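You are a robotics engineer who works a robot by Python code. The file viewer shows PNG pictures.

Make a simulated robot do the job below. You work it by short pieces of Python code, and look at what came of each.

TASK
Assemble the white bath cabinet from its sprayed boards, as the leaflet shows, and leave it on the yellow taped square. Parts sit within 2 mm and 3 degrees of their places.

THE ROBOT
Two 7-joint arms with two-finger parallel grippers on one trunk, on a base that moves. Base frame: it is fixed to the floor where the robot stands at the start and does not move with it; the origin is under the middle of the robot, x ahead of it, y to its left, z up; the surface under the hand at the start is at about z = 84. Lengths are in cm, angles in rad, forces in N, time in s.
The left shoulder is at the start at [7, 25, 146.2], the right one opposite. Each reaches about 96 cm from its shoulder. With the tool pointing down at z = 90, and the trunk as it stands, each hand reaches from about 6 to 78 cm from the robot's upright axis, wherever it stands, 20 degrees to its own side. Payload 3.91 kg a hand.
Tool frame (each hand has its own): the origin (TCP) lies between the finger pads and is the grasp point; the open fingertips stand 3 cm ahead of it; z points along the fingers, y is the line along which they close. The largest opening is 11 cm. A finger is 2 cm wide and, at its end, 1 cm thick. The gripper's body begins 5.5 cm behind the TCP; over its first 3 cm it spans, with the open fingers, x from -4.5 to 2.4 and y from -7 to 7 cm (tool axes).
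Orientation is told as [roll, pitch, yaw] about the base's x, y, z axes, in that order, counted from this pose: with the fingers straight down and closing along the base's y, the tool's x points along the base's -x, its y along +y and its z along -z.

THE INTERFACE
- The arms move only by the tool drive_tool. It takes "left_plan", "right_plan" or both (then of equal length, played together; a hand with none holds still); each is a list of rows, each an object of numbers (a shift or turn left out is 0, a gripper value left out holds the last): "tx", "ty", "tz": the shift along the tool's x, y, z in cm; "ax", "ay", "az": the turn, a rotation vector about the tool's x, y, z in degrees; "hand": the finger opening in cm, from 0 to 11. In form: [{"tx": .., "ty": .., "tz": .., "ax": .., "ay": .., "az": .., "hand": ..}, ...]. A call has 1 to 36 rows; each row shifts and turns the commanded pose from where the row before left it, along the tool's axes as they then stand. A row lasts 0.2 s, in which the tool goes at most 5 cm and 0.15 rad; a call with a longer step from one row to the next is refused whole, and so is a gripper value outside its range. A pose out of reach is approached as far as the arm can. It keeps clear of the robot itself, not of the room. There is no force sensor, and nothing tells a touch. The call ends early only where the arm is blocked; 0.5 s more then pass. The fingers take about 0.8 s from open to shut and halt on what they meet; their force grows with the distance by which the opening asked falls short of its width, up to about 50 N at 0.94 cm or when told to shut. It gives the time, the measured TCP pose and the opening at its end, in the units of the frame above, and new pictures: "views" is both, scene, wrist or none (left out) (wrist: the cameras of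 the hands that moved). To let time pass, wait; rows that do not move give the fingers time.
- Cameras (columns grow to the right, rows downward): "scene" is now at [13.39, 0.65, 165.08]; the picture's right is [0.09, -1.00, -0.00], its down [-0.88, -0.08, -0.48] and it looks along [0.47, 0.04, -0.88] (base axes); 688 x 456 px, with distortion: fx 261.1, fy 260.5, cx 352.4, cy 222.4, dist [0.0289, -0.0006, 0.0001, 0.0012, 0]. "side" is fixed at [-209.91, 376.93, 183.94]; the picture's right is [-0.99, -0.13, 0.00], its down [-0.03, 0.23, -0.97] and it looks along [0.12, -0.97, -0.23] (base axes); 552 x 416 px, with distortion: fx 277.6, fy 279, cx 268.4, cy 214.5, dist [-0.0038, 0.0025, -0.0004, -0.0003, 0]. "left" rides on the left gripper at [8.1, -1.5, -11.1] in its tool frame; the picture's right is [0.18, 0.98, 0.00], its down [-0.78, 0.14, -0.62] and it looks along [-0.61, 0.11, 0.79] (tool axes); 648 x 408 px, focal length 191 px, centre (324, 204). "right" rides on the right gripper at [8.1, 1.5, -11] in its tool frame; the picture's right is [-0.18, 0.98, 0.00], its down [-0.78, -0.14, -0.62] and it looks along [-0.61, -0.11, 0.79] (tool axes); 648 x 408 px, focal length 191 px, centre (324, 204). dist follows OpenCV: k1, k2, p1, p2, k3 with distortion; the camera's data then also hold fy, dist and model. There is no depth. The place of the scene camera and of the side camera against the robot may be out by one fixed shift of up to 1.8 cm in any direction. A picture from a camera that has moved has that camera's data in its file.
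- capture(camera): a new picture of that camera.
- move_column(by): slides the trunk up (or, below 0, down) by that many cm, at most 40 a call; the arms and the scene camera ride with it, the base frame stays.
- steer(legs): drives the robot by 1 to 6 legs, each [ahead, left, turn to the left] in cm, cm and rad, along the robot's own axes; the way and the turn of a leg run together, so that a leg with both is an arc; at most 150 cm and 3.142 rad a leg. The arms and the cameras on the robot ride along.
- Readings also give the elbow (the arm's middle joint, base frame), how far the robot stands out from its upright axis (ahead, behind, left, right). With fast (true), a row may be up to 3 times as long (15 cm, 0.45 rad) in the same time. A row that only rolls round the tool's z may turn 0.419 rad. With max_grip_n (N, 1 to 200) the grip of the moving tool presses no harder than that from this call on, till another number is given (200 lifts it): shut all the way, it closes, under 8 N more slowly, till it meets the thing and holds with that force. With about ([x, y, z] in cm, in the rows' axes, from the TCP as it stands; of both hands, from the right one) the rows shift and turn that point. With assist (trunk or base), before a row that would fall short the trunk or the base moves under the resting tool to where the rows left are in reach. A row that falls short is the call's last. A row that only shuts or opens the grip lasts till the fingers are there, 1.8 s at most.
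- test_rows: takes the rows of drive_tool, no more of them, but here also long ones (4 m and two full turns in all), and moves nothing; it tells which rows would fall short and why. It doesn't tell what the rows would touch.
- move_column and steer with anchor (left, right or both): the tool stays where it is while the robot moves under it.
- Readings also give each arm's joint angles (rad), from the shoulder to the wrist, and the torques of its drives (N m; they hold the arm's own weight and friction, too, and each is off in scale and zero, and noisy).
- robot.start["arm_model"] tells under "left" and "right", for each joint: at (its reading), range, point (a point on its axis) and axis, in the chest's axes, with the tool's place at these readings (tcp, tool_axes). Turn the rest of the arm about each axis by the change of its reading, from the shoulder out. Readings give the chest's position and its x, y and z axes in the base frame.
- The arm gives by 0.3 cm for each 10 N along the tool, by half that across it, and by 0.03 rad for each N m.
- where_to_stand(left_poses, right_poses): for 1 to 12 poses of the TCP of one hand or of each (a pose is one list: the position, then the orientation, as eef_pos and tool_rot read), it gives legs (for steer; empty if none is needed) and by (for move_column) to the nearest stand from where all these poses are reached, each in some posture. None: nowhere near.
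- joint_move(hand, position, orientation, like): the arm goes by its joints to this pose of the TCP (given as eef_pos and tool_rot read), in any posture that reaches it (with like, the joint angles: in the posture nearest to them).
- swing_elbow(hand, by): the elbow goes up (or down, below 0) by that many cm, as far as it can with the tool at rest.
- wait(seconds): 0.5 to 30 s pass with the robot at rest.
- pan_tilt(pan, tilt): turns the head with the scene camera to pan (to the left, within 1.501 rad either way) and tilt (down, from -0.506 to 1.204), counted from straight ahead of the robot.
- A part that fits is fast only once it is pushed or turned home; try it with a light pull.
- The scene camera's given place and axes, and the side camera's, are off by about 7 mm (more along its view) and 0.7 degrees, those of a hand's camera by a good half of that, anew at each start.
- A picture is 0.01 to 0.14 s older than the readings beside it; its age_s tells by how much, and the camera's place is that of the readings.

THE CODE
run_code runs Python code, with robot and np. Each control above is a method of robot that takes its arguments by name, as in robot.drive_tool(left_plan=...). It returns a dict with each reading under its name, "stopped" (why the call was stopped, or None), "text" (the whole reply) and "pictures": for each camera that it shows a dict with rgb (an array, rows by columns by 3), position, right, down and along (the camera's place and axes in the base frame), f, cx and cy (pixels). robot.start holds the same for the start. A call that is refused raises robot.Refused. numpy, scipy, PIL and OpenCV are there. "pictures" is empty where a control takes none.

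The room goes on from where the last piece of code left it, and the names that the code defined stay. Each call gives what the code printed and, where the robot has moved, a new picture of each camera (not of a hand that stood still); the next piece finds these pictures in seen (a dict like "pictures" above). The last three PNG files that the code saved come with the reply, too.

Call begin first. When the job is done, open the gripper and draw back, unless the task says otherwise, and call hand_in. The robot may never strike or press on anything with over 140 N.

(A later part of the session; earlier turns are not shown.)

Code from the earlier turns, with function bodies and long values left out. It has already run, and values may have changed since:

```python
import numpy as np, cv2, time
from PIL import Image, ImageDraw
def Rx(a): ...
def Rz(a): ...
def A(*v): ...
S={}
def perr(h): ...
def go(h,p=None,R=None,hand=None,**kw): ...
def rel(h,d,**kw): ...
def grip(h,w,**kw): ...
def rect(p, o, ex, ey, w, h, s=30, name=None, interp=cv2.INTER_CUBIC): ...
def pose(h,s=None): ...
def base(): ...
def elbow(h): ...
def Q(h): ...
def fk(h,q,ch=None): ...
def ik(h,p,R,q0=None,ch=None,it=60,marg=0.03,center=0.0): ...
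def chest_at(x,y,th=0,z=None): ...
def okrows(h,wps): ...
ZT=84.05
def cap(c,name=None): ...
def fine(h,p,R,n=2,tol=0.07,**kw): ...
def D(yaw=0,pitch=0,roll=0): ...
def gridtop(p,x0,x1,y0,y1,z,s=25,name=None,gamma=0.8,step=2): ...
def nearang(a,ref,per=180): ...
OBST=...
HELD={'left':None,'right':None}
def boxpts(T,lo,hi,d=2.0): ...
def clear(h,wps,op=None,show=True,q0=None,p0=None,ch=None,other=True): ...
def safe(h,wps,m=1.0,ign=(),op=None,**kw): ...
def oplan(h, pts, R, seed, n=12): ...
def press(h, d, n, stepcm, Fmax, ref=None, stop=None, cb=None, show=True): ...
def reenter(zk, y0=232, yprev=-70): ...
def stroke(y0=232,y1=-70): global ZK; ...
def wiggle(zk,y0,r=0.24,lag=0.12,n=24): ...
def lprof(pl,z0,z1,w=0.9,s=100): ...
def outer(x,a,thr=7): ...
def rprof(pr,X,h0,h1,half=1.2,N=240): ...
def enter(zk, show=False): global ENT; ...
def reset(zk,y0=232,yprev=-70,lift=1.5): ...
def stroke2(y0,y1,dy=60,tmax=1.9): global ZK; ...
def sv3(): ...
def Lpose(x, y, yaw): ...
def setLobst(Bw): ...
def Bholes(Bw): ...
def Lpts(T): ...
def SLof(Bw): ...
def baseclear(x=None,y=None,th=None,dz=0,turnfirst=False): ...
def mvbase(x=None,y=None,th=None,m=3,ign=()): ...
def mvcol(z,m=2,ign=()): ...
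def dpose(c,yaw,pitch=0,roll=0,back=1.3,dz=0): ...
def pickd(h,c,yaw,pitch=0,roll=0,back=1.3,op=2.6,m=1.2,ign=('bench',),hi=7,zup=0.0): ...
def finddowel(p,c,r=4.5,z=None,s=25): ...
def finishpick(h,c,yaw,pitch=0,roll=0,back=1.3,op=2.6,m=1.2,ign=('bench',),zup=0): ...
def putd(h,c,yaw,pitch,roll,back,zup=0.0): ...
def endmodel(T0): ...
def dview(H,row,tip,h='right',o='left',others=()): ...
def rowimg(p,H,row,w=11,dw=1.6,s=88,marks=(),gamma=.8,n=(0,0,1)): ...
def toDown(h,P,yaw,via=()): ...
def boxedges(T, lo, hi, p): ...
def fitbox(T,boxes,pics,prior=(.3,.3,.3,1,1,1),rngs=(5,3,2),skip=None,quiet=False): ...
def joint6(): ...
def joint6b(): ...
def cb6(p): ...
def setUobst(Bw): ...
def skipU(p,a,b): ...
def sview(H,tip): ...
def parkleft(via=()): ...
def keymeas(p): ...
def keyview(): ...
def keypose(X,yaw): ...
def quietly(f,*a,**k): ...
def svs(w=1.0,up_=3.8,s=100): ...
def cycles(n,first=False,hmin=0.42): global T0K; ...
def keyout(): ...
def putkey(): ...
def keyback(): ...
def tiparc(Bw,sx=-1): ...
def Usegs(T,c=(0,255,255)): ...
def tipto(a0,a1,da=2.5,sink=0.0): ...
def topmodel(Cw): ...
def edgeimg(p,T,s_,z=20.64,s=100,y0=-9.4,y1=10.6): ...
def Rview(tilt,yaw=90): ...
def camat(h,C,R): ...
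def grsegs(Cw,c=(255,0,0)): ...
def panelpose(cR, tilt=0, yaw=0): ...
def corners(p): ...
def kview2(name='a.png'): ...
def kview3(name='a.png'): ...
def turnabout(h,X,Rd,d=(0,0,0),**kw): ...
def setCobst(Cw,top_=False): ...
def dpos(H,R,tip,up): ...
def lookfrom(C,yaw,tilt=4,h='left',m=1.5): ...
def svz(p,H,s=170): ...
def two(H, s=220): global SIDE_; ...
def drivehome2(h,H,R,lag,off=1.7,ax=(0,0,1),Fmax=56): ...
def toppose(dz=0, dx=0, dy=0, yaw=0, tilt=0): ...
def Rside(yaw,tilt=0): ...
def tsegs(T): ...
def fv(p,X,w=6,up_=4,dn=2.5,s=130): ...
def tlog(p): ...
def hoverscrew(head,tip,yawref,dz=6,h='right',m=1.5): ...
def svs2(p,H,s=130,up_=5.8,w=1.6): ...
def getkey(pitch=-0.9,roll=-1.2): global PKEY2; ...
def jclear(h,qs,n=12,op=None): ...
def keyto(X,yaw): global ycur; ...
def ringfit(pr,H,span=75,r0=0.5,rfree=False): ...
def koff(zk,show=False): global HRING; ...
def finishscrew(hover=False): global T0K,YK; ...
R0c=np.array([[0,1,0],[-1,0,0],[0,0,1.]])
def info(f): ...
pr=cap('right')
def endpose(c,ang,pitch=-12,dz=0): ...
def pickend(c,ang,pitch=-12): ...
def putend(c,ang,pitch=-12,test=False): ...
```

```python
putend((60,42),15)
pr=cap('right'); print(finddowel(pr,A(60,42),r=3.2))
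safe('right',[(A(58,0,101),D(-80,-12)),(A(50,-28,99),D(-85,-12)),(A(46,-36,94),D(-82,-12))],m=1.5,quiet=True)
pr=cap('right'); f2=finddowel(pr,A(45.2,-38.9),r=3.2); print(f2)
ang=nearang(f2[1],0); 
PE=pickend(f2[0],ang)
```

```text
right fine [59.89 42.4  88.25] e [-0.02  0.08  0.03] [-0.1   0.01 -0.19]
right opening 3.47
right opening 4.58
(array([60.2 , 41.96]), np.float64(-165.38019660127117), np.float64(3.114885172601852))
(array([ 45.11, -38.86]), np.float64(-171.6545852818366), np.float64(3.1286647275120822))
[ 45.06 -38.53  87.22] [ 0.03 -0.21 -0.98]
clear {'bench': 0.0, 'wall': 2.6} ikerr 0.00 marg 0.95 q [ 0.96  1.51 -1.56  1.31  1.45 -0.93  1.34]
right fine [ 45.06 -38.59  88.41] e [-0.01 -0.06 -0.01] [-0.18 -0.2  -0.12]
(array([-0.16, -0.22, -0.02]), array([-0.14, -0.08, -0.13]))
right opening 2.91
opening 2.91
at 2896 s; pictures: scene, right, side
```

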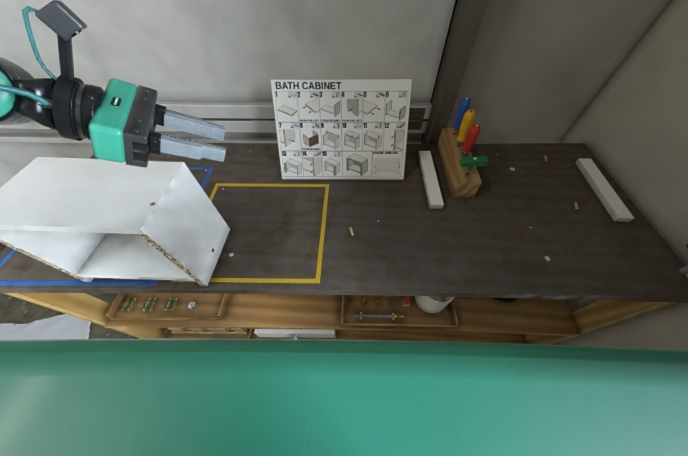

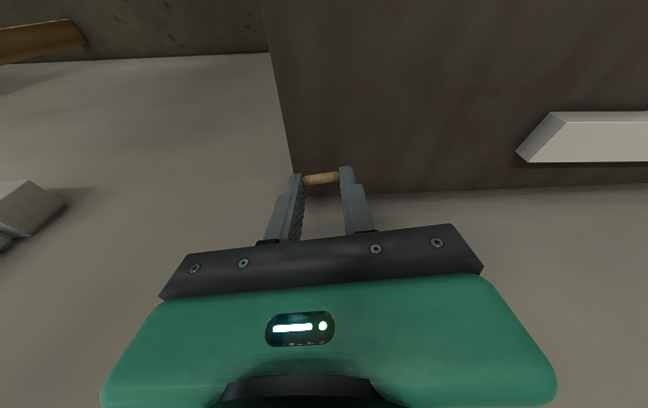

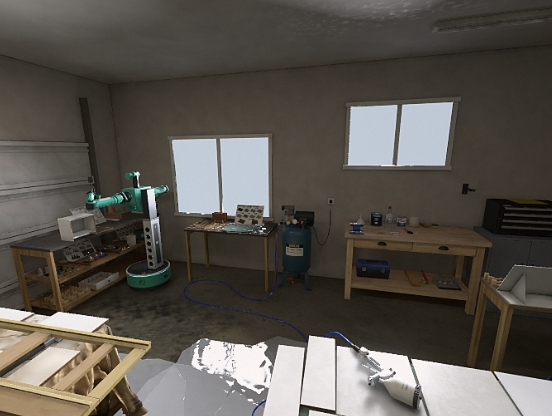

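```python
putend((60,35),15)
pr=cap('right'); print(finddowel(pr,A(60,35),r=3.2))
safe('right',[(A(60,10,104),D(-30,-12))],m=1.5,quiet=True)
for st in [(7,36,20,126),(9,30,20,126),(9,20,25,126),(9,24,25,122),(9,28,25,122)]:
    ch=chest_at(st[0],st[1],st[2],st[3])
    for pitch in (-15,-25,-35):
        P,R=dpose(A(91.7,-26.7),0,pitch,0,0)
        q,e=ik('right',P,R,q0=np.array([1.2,1.2,-1.5,0.8,1.6,-1.1,0.3]),ch=ch)
        o=fk('right',q,ch)
        print(st,pitch,round(float(e),2),q.round(2),np.round(o[2][3] if len(o)>2 else 0,0))
```

```text
right fine [59.93 35.32 88.22] e [ 0.01 -0.    0.  ] [ 0.31  0.02 -0.04]
right opening 3.52
right opening 4.6
(array([60.06, 35.17]), np.float64(-165.86156843127745), np.float64(3.1045375762474823))
(7, 36, 20, 126) -15 3.6 [ 1.05  1.1  -1.34  0.46  1.78 -1.02 -0.37] [ 50. -12. 117.]
(7, 36, 20, 126) -25 0.0 [ 1.03  1.07 -1.34  0.37  1.94 -0.86 -0.52] [ 51. -11. 116.]
(7, 36, 20, 126) -35 0.0 [ 0.91  1.21 -1.33  0.64  2.04 -0.6  -0.48] [ 47. -15. 117.]
(9, 30, 20, 126) -15 0.0 [ 1.09  1.13 -1.44  0.64  1.76 -0.97 -0.21] [ 52. -19. 118.]
(9, 30, 20, 126) -25 0.0 [ 1.02  1.25 -1.45  0.86  1.76 -0.73 -0.12] [ 49. -22. 119.]
(9, 30, 20, 126) -35 0.0 [ 0.96  1.33 -1.47  1.    1.76 -0.47 -0.05] [ 46. -24. 120.]
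(9, 20, 25, 126) -15 0.0 [ 1.08  1.3  -1.51  1.02  1.63 -0.9   0.16] [ 52. -29. 120.]
(9, 20, 25, 126) -25 0.0 [ 1.04  1.38 -1.53  1.18  1.53 -0.67  0.3 ] [ 50. -31. 121.]
(9, 20, 25, 126) -35 0.0 [ 1.    1.44 -1.57  1.29  1.32 -0.44  0.53] [ 48. -33. 122.]
(9, 24, 25, 122) -15 0.0 [ 1.13  1.35 -1.48  0.99  1.67 -0.97  0.06] [ 51. -27. 118.]
(9, 24, 25, 122) -25 0.0 [ 1.08  1.44 -1.51  1.15  1.62 -0.73  0.16] [ 48. -29. 119.]
(9, 24, 25, 122) -35 0.0 [ 1.04  1.5  -1.54  1.26  1.5  -0.49  0.31] [ 46. -30. 120.]
(9, 28, 25, 122) -15 0.0 [ 1.1   1.34 -1.46  0.87  1.74 -0.98 -0.08] [ 51. -22. 117.]
(9, 28, 25, 122) -25 0.0 [ 1.05  1.44 -1.49  1.04  1.74 -0.73 -0.  ] [ 48. -25. 119.]
(9, 28, 25, 122) -35 0.0 [ 1.    1.51 -1.53  1.16  1.71 -0.47  0.08] [ 46. -26. 120.]
at 2909 s; pictures: scene, right, side
```

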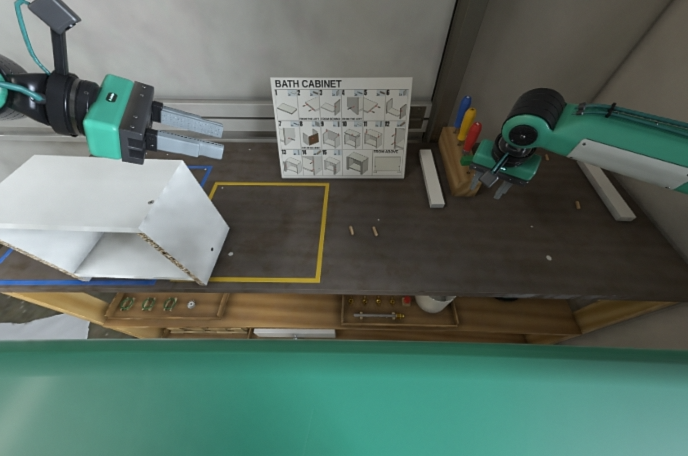

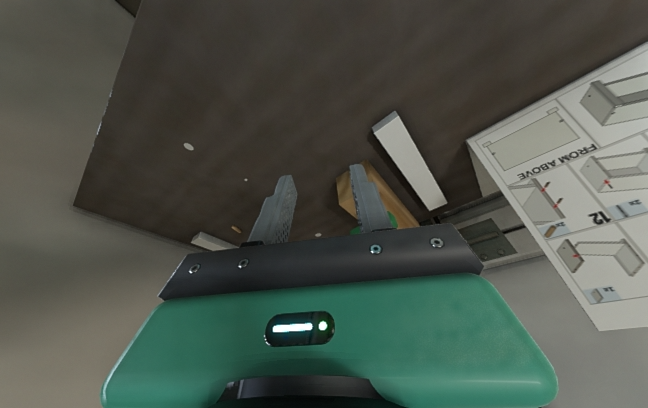

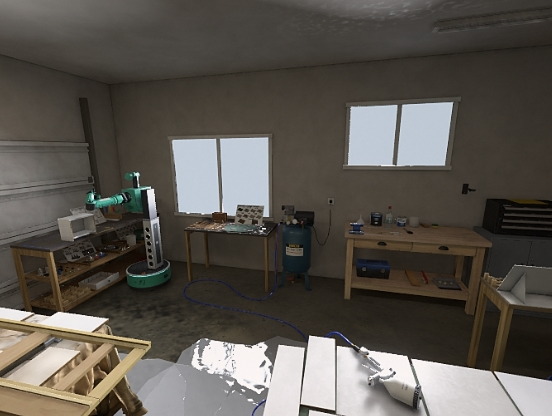

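```python
mvbase(-1,30,20,m=1.5); mvbase(8,29,20,m=1.5); mvcol(126)
print(pose('right')[0].round(1))
P,R=dpose(A(91.7,-26.7),0,-20,0,0)
w=[(A(64,4,106),D(0,-12)),(A(70,-16,100),D(0,-15)),(P+A(-3,0,7),R)]
print(okrows('right',w+[(P,R)])); clear('right',w+[(P,R)],op=3)
```

```text
baseW [-1.41 29.99 19.56]
baseW [ 8.92 28.97 19.62]
chest z 125.9
[ 71.2  20.  101.8]
(True, 'every row is in reach')
clear {'bench': -0.0, 'st2': 5.3} ikerr 0.00 marg 0.26 q [ 1.12  1.18 -1.53  0.77  1.78 -0.84 -0.13]
at 2914 s; pictures: scene, right, left, side
```

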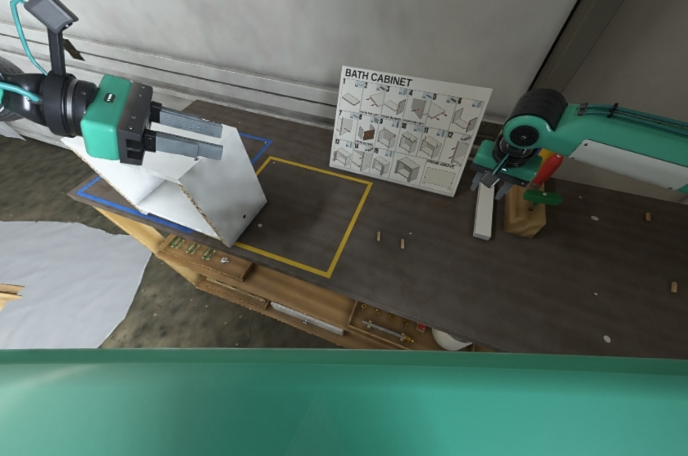

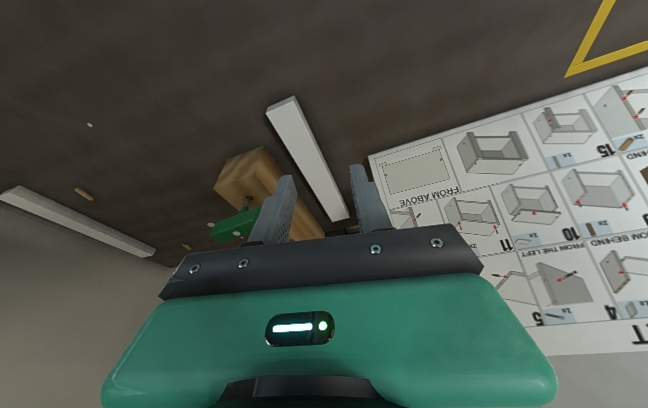

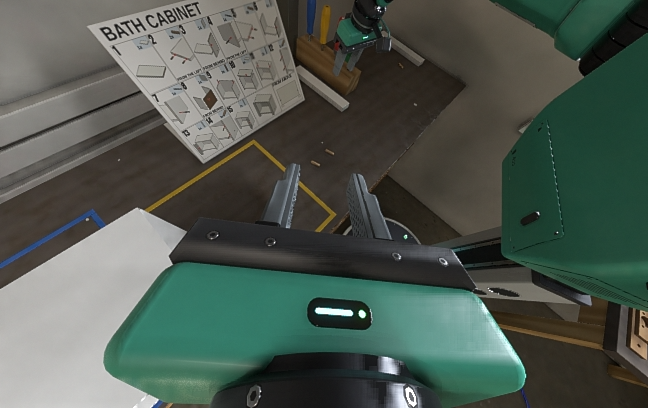

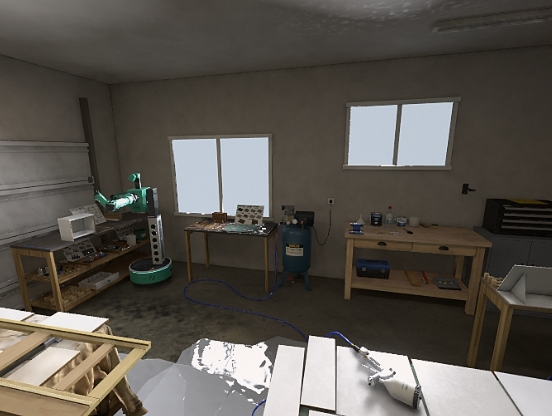

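```python
safe('right',w,m=1.5,quiet=True)
print(elbow('right'))
pickd('right',A(91.7,-26.7),0,pitch=-20,back=0,zup=-0.03)
print(pose('right')[0].round(2),S['right_opening'])
```

```text
[ 45.69 -25.91 122.71]
dowel [ 92.76 -27.16] 168.8 len 3.36
dowel [ 92.59 -27.11] 166.6 len 3.38
right fine [ 91.65 -26.84  88.13] e [ 0.03  0.03 -0.03] [-0.07 -0.15 -0.13]
at [-0.07 -0.14 -0.01]
right opening 0.61
held 0.61
tip [-1.44  0.    3.41] dir [-0.94  0.    0.35]
[ 90.35 -26.42  90.96] 0.61
at 2927 s; pictures: scene, right, side
```

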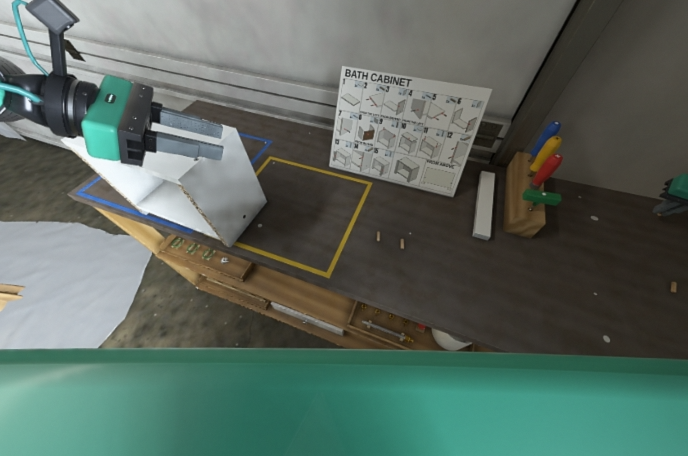

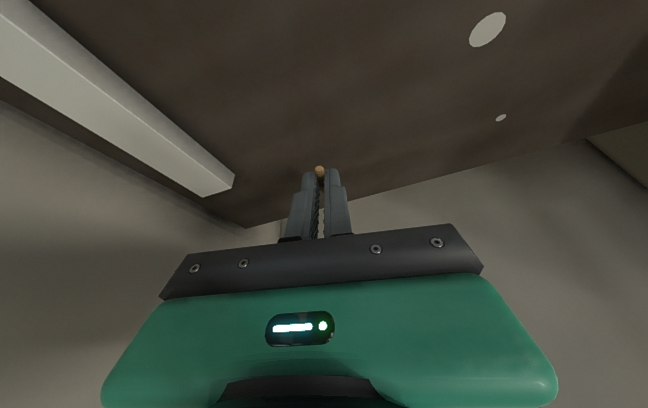

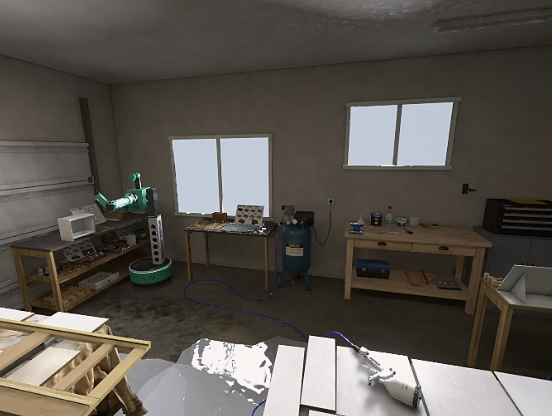

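```python
safe('right',[(A(72,-16,100),D(0,-20)),(A(62,4,104),D(5,-20)),(A(62,22,96),D(10,-20))],m=1.5,quiet=True)
putd('right',A(64,27),10,-20,0,0,zup=0.0)
pr=cap('right'); print(finddowel(pr,A(64,27),r=3.2))
P,R=dpose(A(70.8,-27.5),0,0,0,0)
w=[(A(62,8,102),D(5,-10)),(A(66,-14,99),D(0,0)),(P+A(0,0,7),R)]
print(okrows('right',w+[(P,R)])); clear('right',w+[(P,R)],op=3)
o=fk('right',clear.q); print(o[2][3].round(1))
```

```text
right fine [63.06 26.73 88.01] e [ 0.04 -0.1   0.02] [-0.06  0.09 -0.15]
right opening 1.19
right opening 2.63
(array([64.07, 27.06]), np.float64(-170.6257469524989), np.float64(3.2289338067478095))
(True, 'every row is in reach')
clear {'bench': -0.0, 'st2': 4.5} ikerr 0.00 marg 0.23 q [ 1.14  1.56 -1.69  1.36  1.69 -1.03  0.12]
[ 38.9 -29.3 124.8]
at 2938 s; pictures: scene, right, side
```

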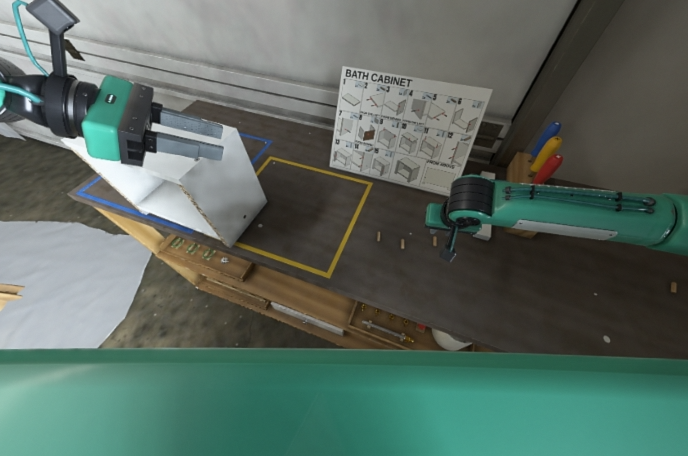

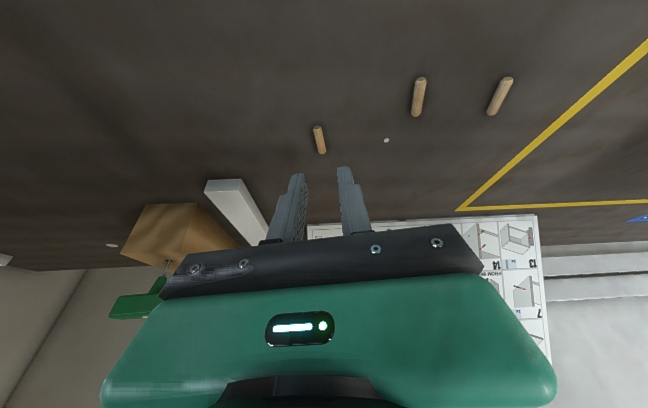

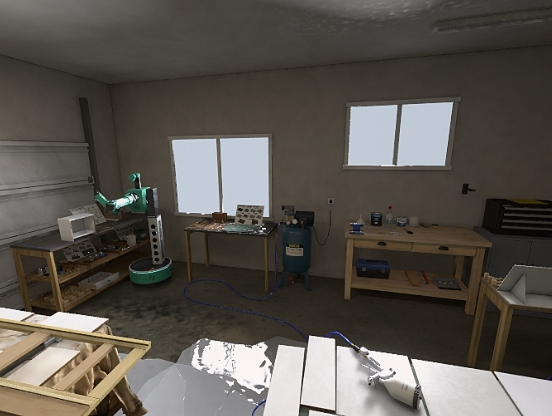

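```python
safe('right',w[:2],m=1.5,quiet=True); print(elbow('right'))
safe('right',w[2:],m=1.5,quiet=True); e=elbow('right'); print(e)
assert e[1]>-33.5
pickd('right',A(70.8,-27.5),0,pitch=0,back=0,zup=0.0)
print(elbow('right'))
pr=cap('right')
safe('right',[(A(68,-16,100),D(0,0)),(A(60,4,102),D(5,0)),(A(60,18,96),D(10,0))],m=1.5,quiet=True)
putd('right',A(60,21),10,0,0,0,zup=0.03)
pr=cap('right'); print(finddowel(pr,A(60,21),r=3.2))
```

```text
[ 33.66 -31.18 127.14]
[ 36.28 -30.42 125.99]
dowel [ 70.38 -27.18] 163.9 len 3.13
dowel [ 70.42 -27.16] 162.2 len 3.20
right fine [ 70.48 -27.08  88.  ] e [ 0.07  0.08 -0.03] [-0.19 -0.14 -0.1 ]
at [ 0.13 -0.08 -0.  ]
right opening 0.69
held 0.69
tip [-1.34  0.    2.58] dir [-1.  0.  0.]
[ 36.75 -29.94 125.73]
right fine [59.88 20.95 87.82] e [-0.12 -0.05 -0.04] [-0.14 -0.11 -0.04]
right opening 1.16
right opening 2.55
(array([59.98, 20.91]), np.float64(-170.30198274749404), np.float64(3.1360569101007507))
at 2962 s; pictures: scene, right, side
```

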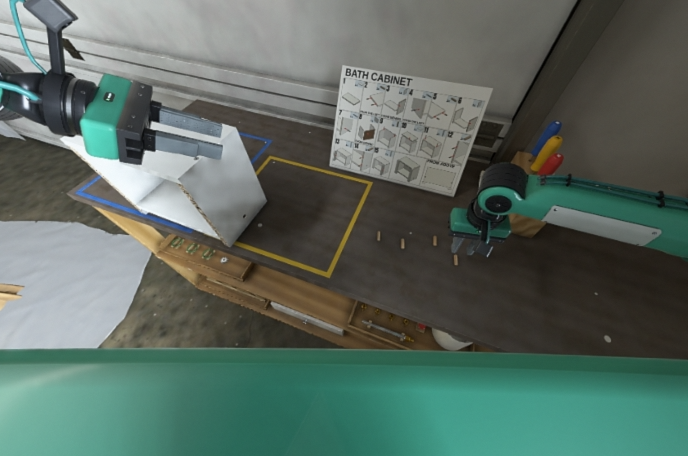

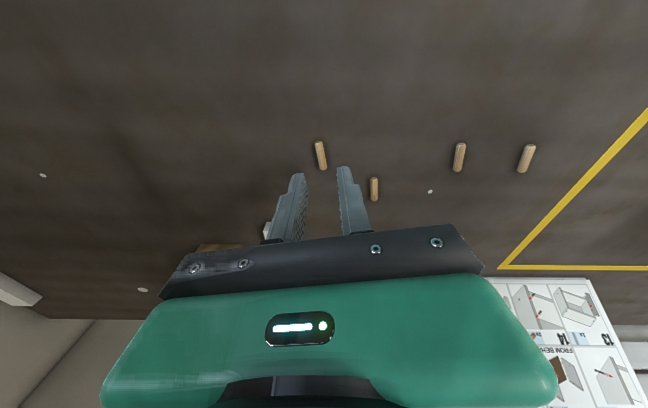

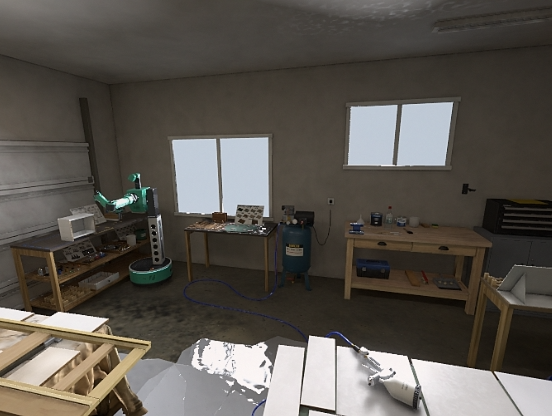

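```python
grip('right',6.0)
w=[(A(62,0,102),D(0,0)),(A(72,-20,100),D(0,0)),(A(79,-33,97),D(0,0))]
print(okrows('right',w)); clear('right',w,op=6)
safe('right',w,m=1.5,quiet=True); print(elbow('right'))
pr=cap('right')
gridtop(pr,60,96,-48,-26,ZT+2.0,s=25,name='a.png');
```

```text
right opening 5.96
(True, 'every row is in reach')
clear {} ikerr 0.00 marg 0.32 q [ 1.13  1.43 -1.33  0.99  1.63 -1.37 -0.11]
[ 42.76 -27.37 123.02]
at 2967 s; pictures: scene, right, side, a.png
```

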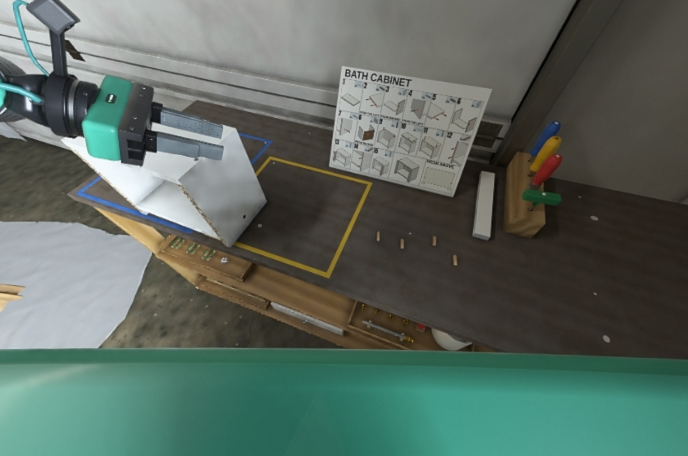

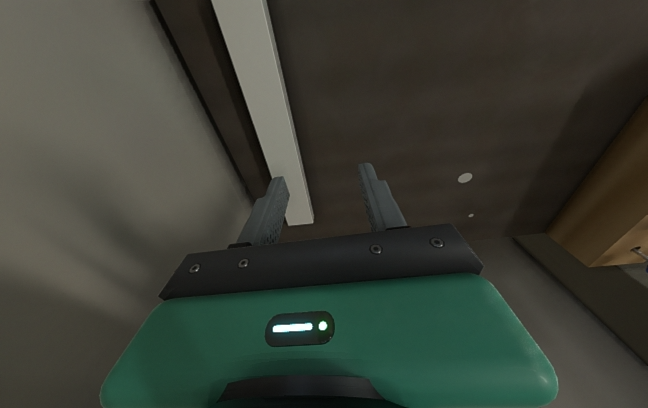

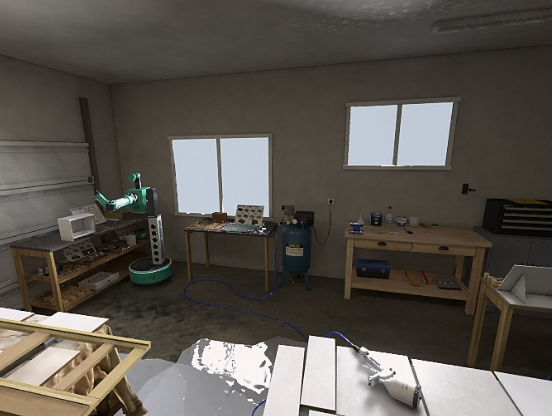

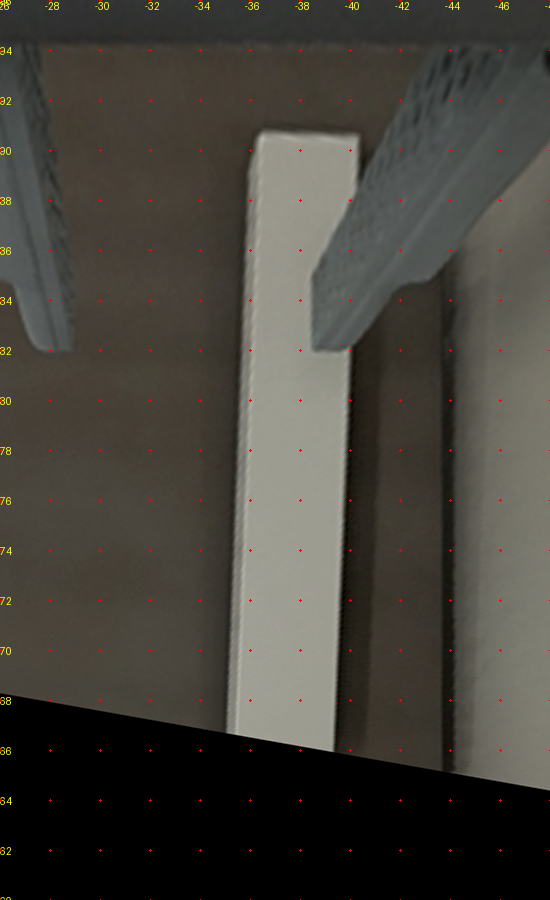

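```python
for roll in (0,-4,4):
    R=D(-2.2,0,roll); tipc=A(77.7,-37.86,ZT+0.45); P=tipc-3*R[:,2]
    w=[(P+A(0,0,5),R),(P,R)]
    print(roll,R[:,2].round(2),okrows('right',w)); clear('right',w,op=5.6)
```

```text
0 [ 0.  0. -1.] (True, 'every row is in reach')
clear {'bench': 0.5, 'wall': 1.5, 'st2': -0.4} ikerr 0.00 marg 0.65 q [ 0.9   1.32 -1.27  0.72  1.74 -1.22 -0.27]
-4 [-0.   -0.07 -1.  ] (True, 'every row is in reach')
clear {'bench': 0.2, 'wall': 2.1, 'st2': -0.4} ikerr 0.00 marg 0.66 q [ 0.9   1.34 -1.29  0.79  1.66 -1.19 -0.19]
4 [ 0.    0.07 -1.  ] (True, 'every row is in reach')
clear {'bench': 0.2, 'wall': 0.6, 'st2': -0.3} ikerr 0.00 marg 0.60 q [ 0.89  1.29 -1.25  0.64  1.81 -1.25 -0.36]
at 2967 s; pictures: scene, side
```

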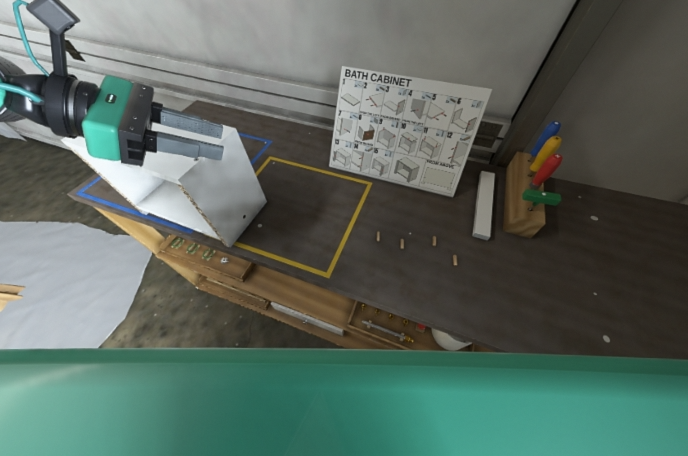

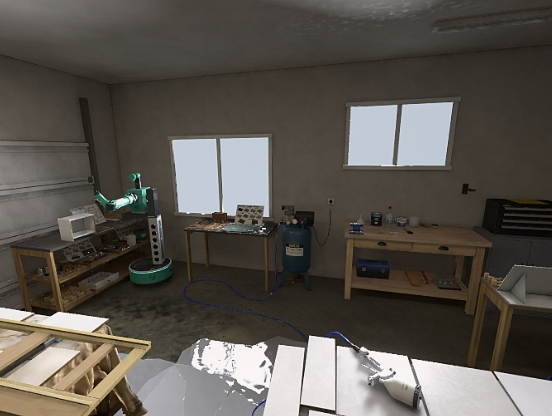

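```python
R=D(-2.2,0,-4); tipc=A(77.7,-37.86,ZT+0.55); P=tipc-3*R[:,2]
safe('right',[(P+A(0,0,3.5),R,5.6)],m=1.5,ign=('st2',),op=5.6,quiet=True)
fine('right',P+A(0,0,2.5),R)
p0=cap('right')
go('right',P,R,step=0.7,quiet=True); print(perr('right'))
grip('right',0,max_grip_n=50)
rel('right',(0,0.5,1.5),step=0.7,quiet=True)
safe('right',[(A(77,-33,94),D(-2.2))],m=1,ign=('st2',),quiet=True)
print(S['right_opening'])
```

```text
right fine [ 77.66 -37.62  90.15] e [-0.04  0.03  0.06] [0.05 0.01 0.25]
(array([-0.16, -0.07,  0.04]), array([ 0.05, -0.  ,  0.22]))
right opening 3.94
3.94
at 2974 s; pictures: scene, right, side
```

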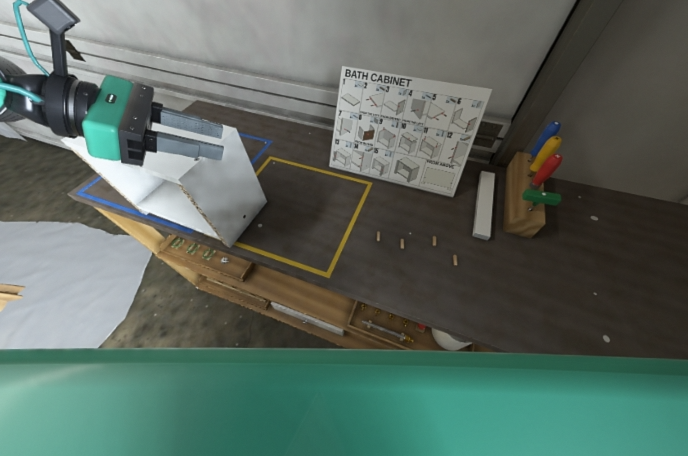

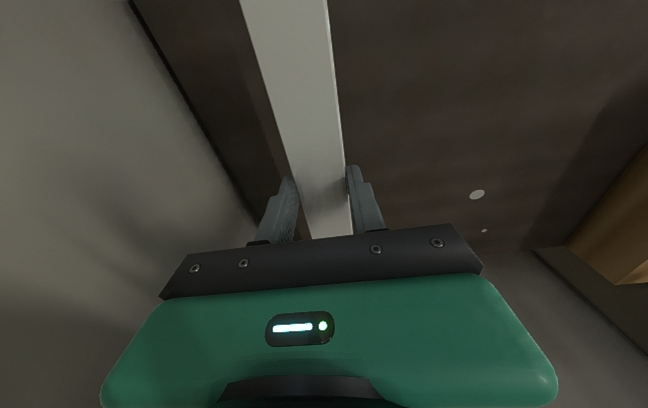

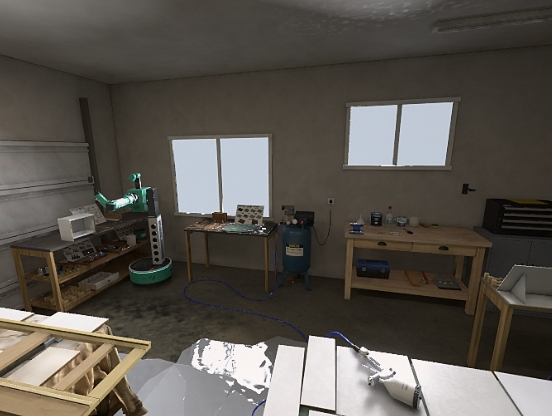

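```python
del OBST['st2']
I0=(A(0,0,0),np.eye(3))
HELD['right']=boxpts(I0,A(-13,-2,1.5),A(13,2,3.6))
safe('right',[(A(70,-20,102),D(0)),(A(60,-2,108),D(10)),(A(62,18,110),D(20))],m=1.5,quiet=True)
mvbase(-1,45,20,m=1.5); mvbase(-4,48,0,m=1.5); mvcol(136)
print(pose('right')[0].round(1),Q('right').round(2),pose('left')[0].round(1))
RI=Rview(0,90); print(RI.round(2))
b=base()
w=oplan('right',[A(50,22,120),A(48,38,122)],RI,[1.2,0.9,-1.2,1.9,0.9,0.6,1.0])
print(okrows('right',w)); clear('right',w)
```

```text
baseW [-1.36 44.81 19.9 ]
baseW [-3.81 48.04  0.08]
chest z 136.1
[ 42.6  20.2 120.4] [ 1.22  1.03 -1.04  2.17  1.54 -1.85  1.08] [ 40.2  71.9 133.1]
[[ 0.  1.  0.]
 [ 0. -0.  1.]
 [ 1.  0. -0.]]
no ik 13.989007356781801
Traceback (most recent call last):
  File "code345", line 9, in <module>
    w=oplan('right',[A(50,22,120),A(48,38,122)],RI,[1.2,0.9,-1.2,1.9,0.9,0.6,1.0])
RuntimeError: noik
at 2983 s; pictures: scene, right, left, side
```

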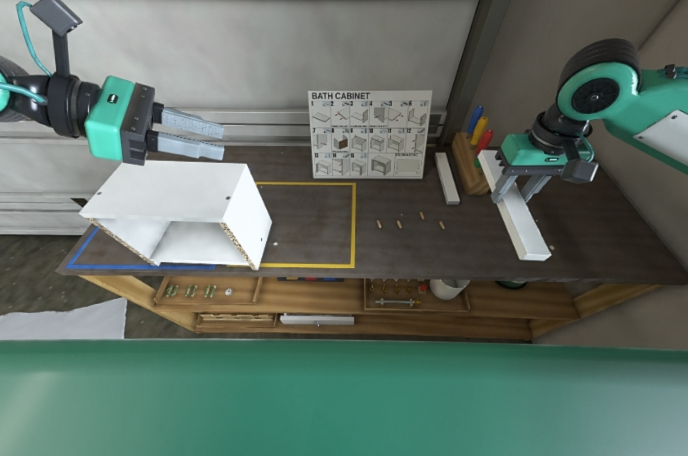

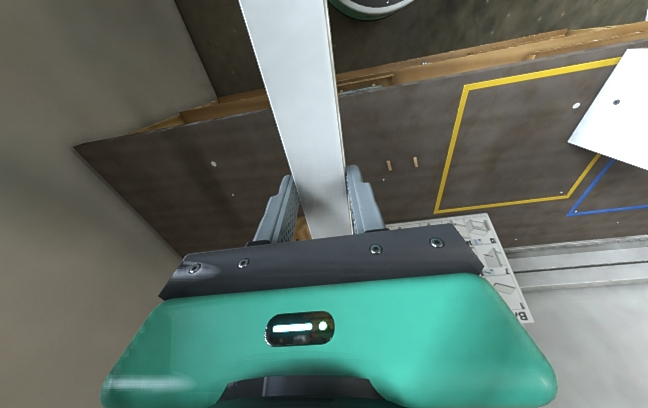

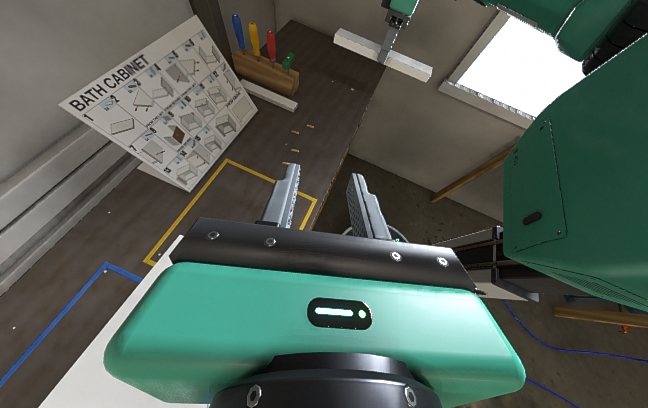

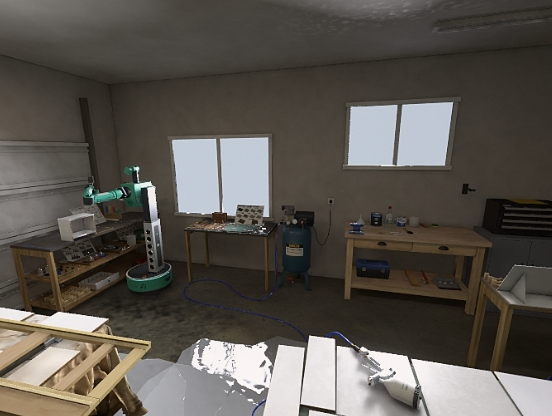

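```python
Rs=Rz(np.radians(10))@Rx(np.radians(100))@D(0)
print(Rs.round(2))
w=[(A(48,28,124),Rx(np.radians(35))@D(0)),(A(48,42,130),Rx(np.radians(70))@D(0)),(A(44,54,133),Rs)]
print(okrows('right',w)); clear('right',w)
```

```text
[[-1.   -0.   -0.  ]
 [-0.    1.    0.03]
 [ 0.    0.03 -1.  ]]
(True, 'every row is in reach')
clear {} ikerr 0.00 marg 0.03 q [ 1.56  0.13 -1.14  1.71  1.62 -1.97  1.59]
at 2983 s; pictures: scene, side
```

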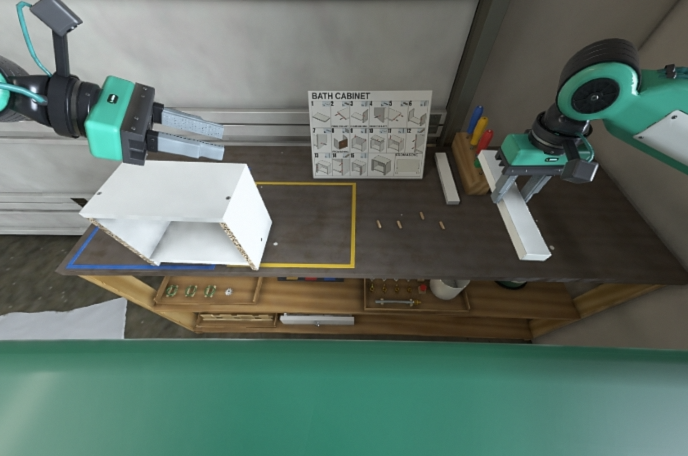

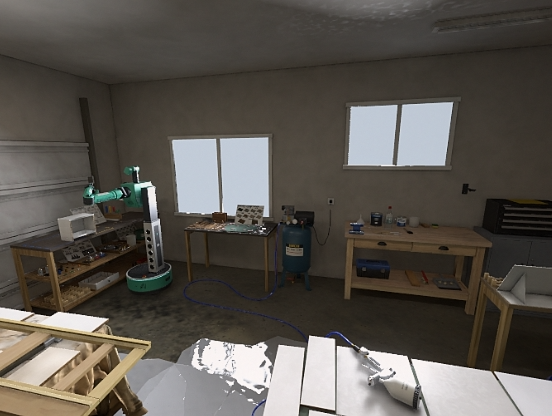

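```python
Cw=(A(51.8,94.72,87.86),Rz(-1.9)@R0c); setCobst(Cw,True)
Rs=Rz(10)@Rx(100)@D(0)
print(Rs.round(2))
wshow=[(A(48,28,124),Rx(35)@D(0)),(A(48,42,130),Rx(70)@D(0)),(A(44,54,133),Rs)]
print(okrows('right',wshow)); clear('right',wshow)
```

```text
[[-0.98  0.03 -0.17]
 [-0.17 -0.17  0.97]
 [ 0.    0.98  0.17]]
(True, 'every row is in reach')
clear {} ikerr 0.00 marg 0.24 q [ 0.74  0.36 -0.7   1.95  2.06 -0.8   0.71]
at 2983 s; pictures: scene, side
```

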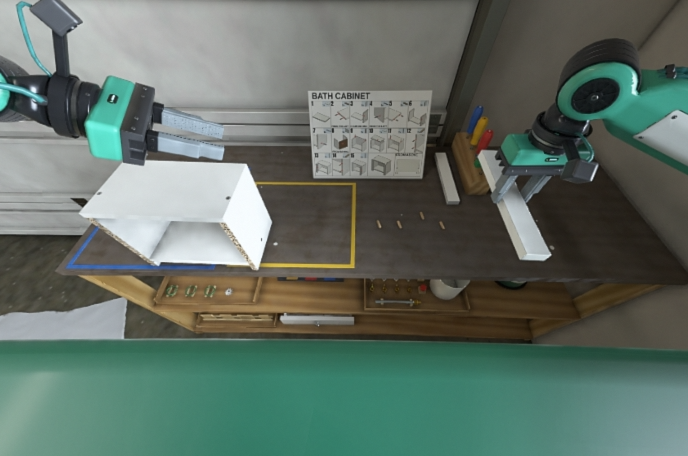

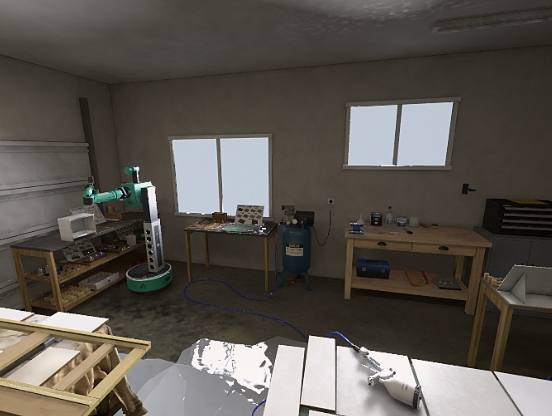

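```python
safe('right',wshow,m=2,quiet=True)
pl=cap('left')
from PIL import ImageDraw
def planeimg(p,o,e1,e2,a0,a1,b0,b1,s=45,step=1,gamma=1.0,name=None,marks=(),lab=2):
    im=rect(p,o+e1*a0+e2*b0,e1,e2,a1-a0,b1-b0,s=s)
    im=(255*(np.asarray(im)/255.)**gamma).astype(np.uint8)
    I=Image.fromarray(im); d=ImageDraw.Draw(I)
    for a in np.arange(np.ceil(a0/step)*step,a1,step):
        d.line([((a-a0)*s,0),((a-a0)*s,8)],fill=(255,0,0))
        if abs(a/lab-round(a/lab))<1e-6: d.text(((a-a0)*s+2,8),'%g'%a,fill=(255,255,0))
        for b_ in np.arange(np.ceil(b0/step)*step,b1,step):
            d.rectangle([(a-a0)*s-0.5,(b_-b0)*s-0.5,(a-a0)*s+0.5,(b_-b0)*s+0.5],fill=(255,0,0))
    for b_ in np.arange(np.ceil(b0/step)*step,b1,step):
        if abs(b_/lab-round(b_/lab))<1e-6: d.text((2,(b_-b0)*s-5),'%g'%b_,fill=(255,255,0))
    for (a,b_) in marks:
        x_,y_=(a-a0)*s,(b_-b0)*s
        d.line([(x_-7,y_),(x_+7,y_)],fill=(0,255,255)); d.line([(x_,y_-7),(x_,y_+7)],fill=(0,255,255))
    if name: I.save(name)
    return np.asarray(I)
P,R=pose('right')
planeimg(pl,P+R[:,2]*3.55,R[:,0],R[:,1],-15,15,-4,4,name='a.png');
```

```text
at 2987 s; pictures: scene, right, side, a.png
```

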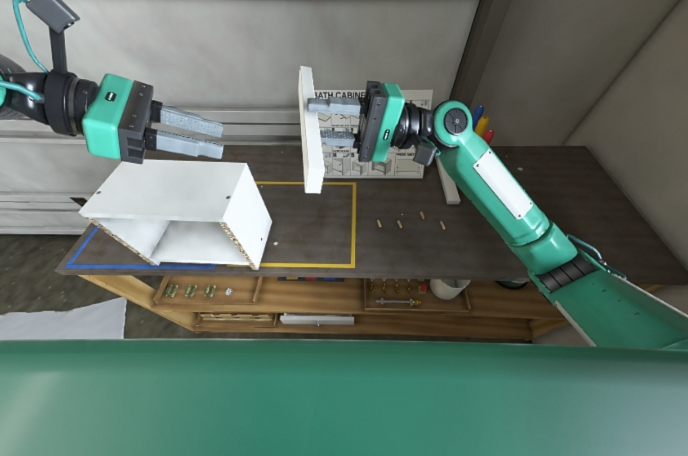

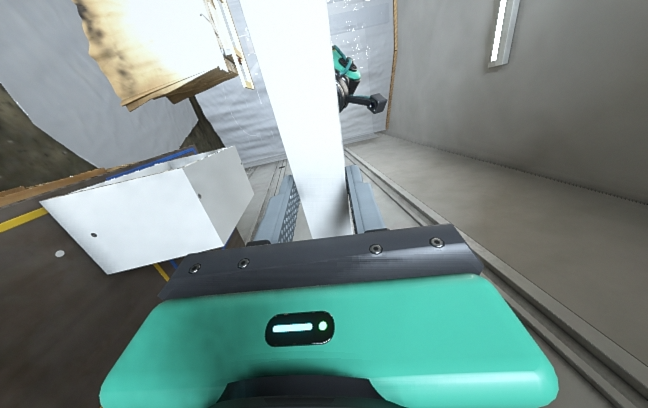

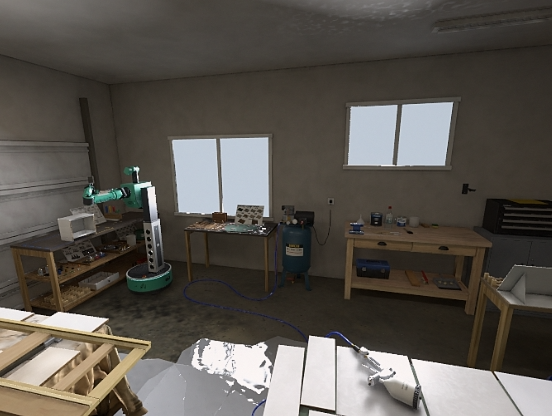

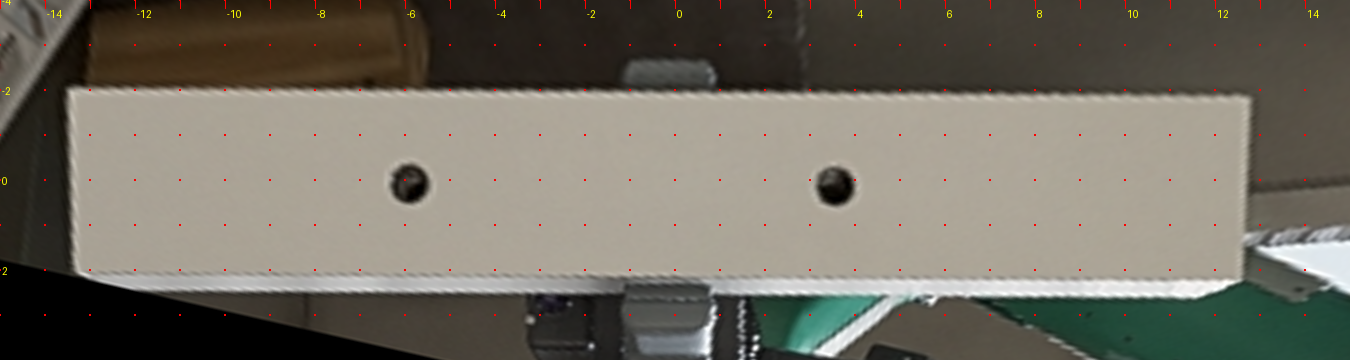

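```python
Rp=D(0,0,-3)
Pd=A(58,2,ZT+0.55)-3*(Rz(180)@Rp)[:,2]
w=wshow[1::-1]+[(A(54,12,112),Rz(0)@Rp),(A(56,4,104),Rz(60)@Rp),(A(56,2,100),Rz(120)@Rp),(Pd+A(0,0,5),Rz(180)@Rp)]
print(okrows('right',w+[(Pd,Rz(180)@Rp)])); clear('right',w)
```

```text
(True, 'every row is in reach')
clear {'bench': 5.4, 'held-bench': 4.8, 'held-block': 3.0, 'held-key': 5.1} ikerr 0.00 marg 0.16 q [ 1.02  0.96 -1.35  1.27  1.39 -1.24 -2.84]
at 2987 s; pictures: scene, side
```

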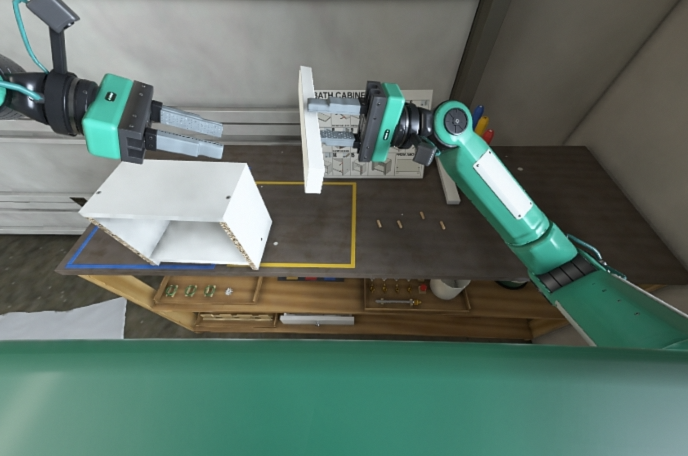

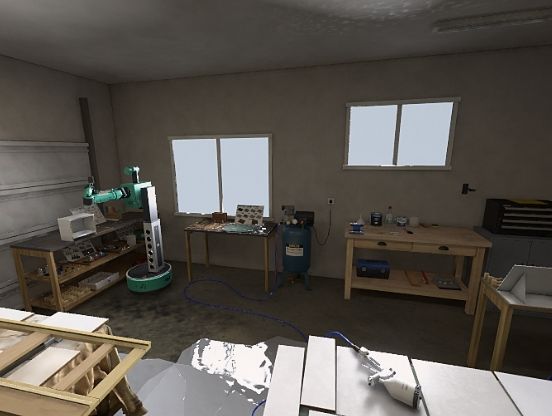

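```python
Rd=Rz(172)@Rp; Pd=A(57.5,0,ZT+0.55)-3*Rd[:,2]
w=wshow[1::-1]+[(A(54,12,112),Rp),(A(56,4,104),Rz(60)@Rp),(A(56,2,100),Rz(120)@Rp),(Pd+A(0,0,4),Rd)]
safe('right',w,m=1.5,quiet=True)
fine('right',Pd+A(0,0,1.0),Rd)
press('right',(0,0,-1),6,0.25,6)
grip('right',4.6); grip('right',6.0)
HELD['right']=np.zeros((0,3)) if not isinstance(HELD['left'],type(None)) else None
print(HELD)
rel('right',(0,0,7),quiet=True)
```

```text
right fine [57.42 -0.19 88.61] e [-0.05 -0.03  0.01] [ 0.35  0.2  -0.07]
press (travel,lag,N) [(0.23, 0.02, 1), (0.54, -0.04, -2), (0.67, 0.08, -1), (0.8, 0.2, -1), (0.97, 0.28, 5), (0.93, 0.57, 11)]
right opening 4.56
right opening 5.99
{'left': None, 'right': None}
at 3004 s; pictures: scene, right, side
```

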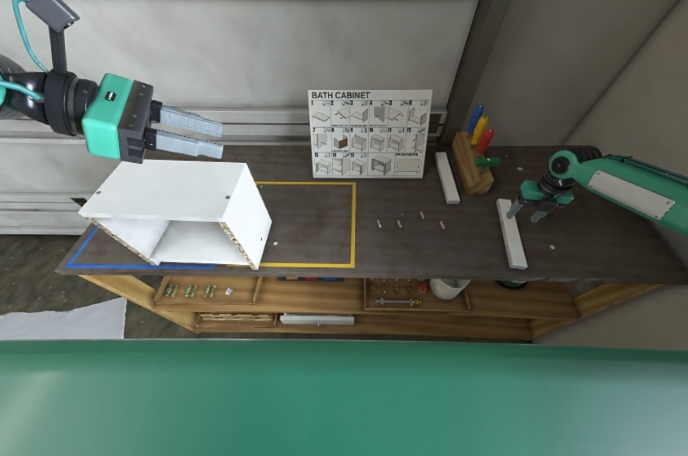

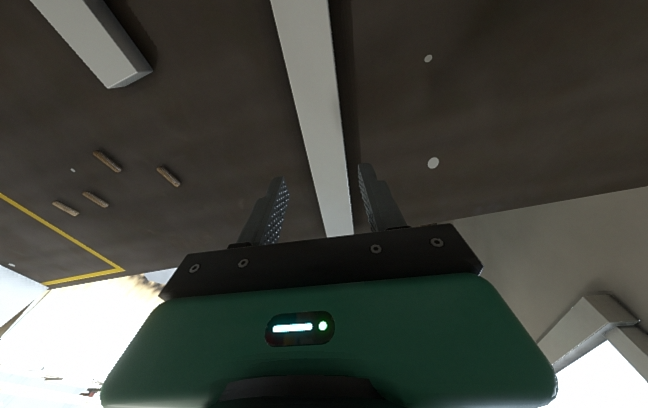

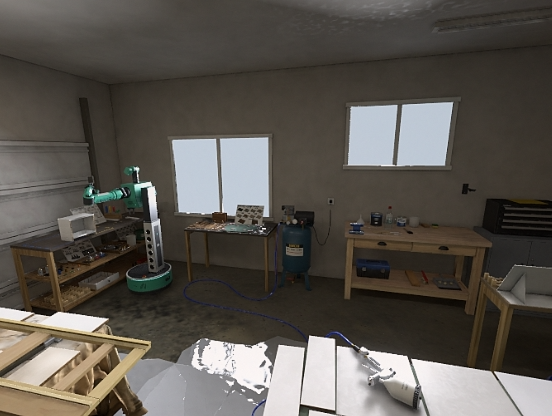

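```python
OBST['st2']=(A(57.5,0,ZT),Rz(-8),A(-13.2,-2.1,0),A(13.2,2.1,2.05))
w=[(A(56,2,100),D(120)),(A(57,6,101),D(60)),(A(60,12,100),D(0,-10)),(A(66,15.5,96),D(0,-25))]
safe('right',w,m=1.5,quiet=True)
mvbase(4,48,0,m=1.5) if False else None
pr=cap('right')
gridtop(pr,62,98,4,26,ZT+2.0,s=25,name='a.png')
R=D(0,-25); P=A(71.6,15.5,ZT+0.9)-3*R[:,2]
w=[(P+A(0,0,4),R),(P,R)]
print(okrows('right',w)); clear('right',w,op=6)
```

```text
(True, 'every row is in reach')
clear {'bench': 0.5, 'block': 2.7, 'st1': 0.8, 'key': 3.9} ikerr 0.00 marg 0.95 q [ 0.91  0.63 -1.21  1.12  0.88 -0.91  0.57]
at 3010 s; pictures: scene, right, side, a.png
```

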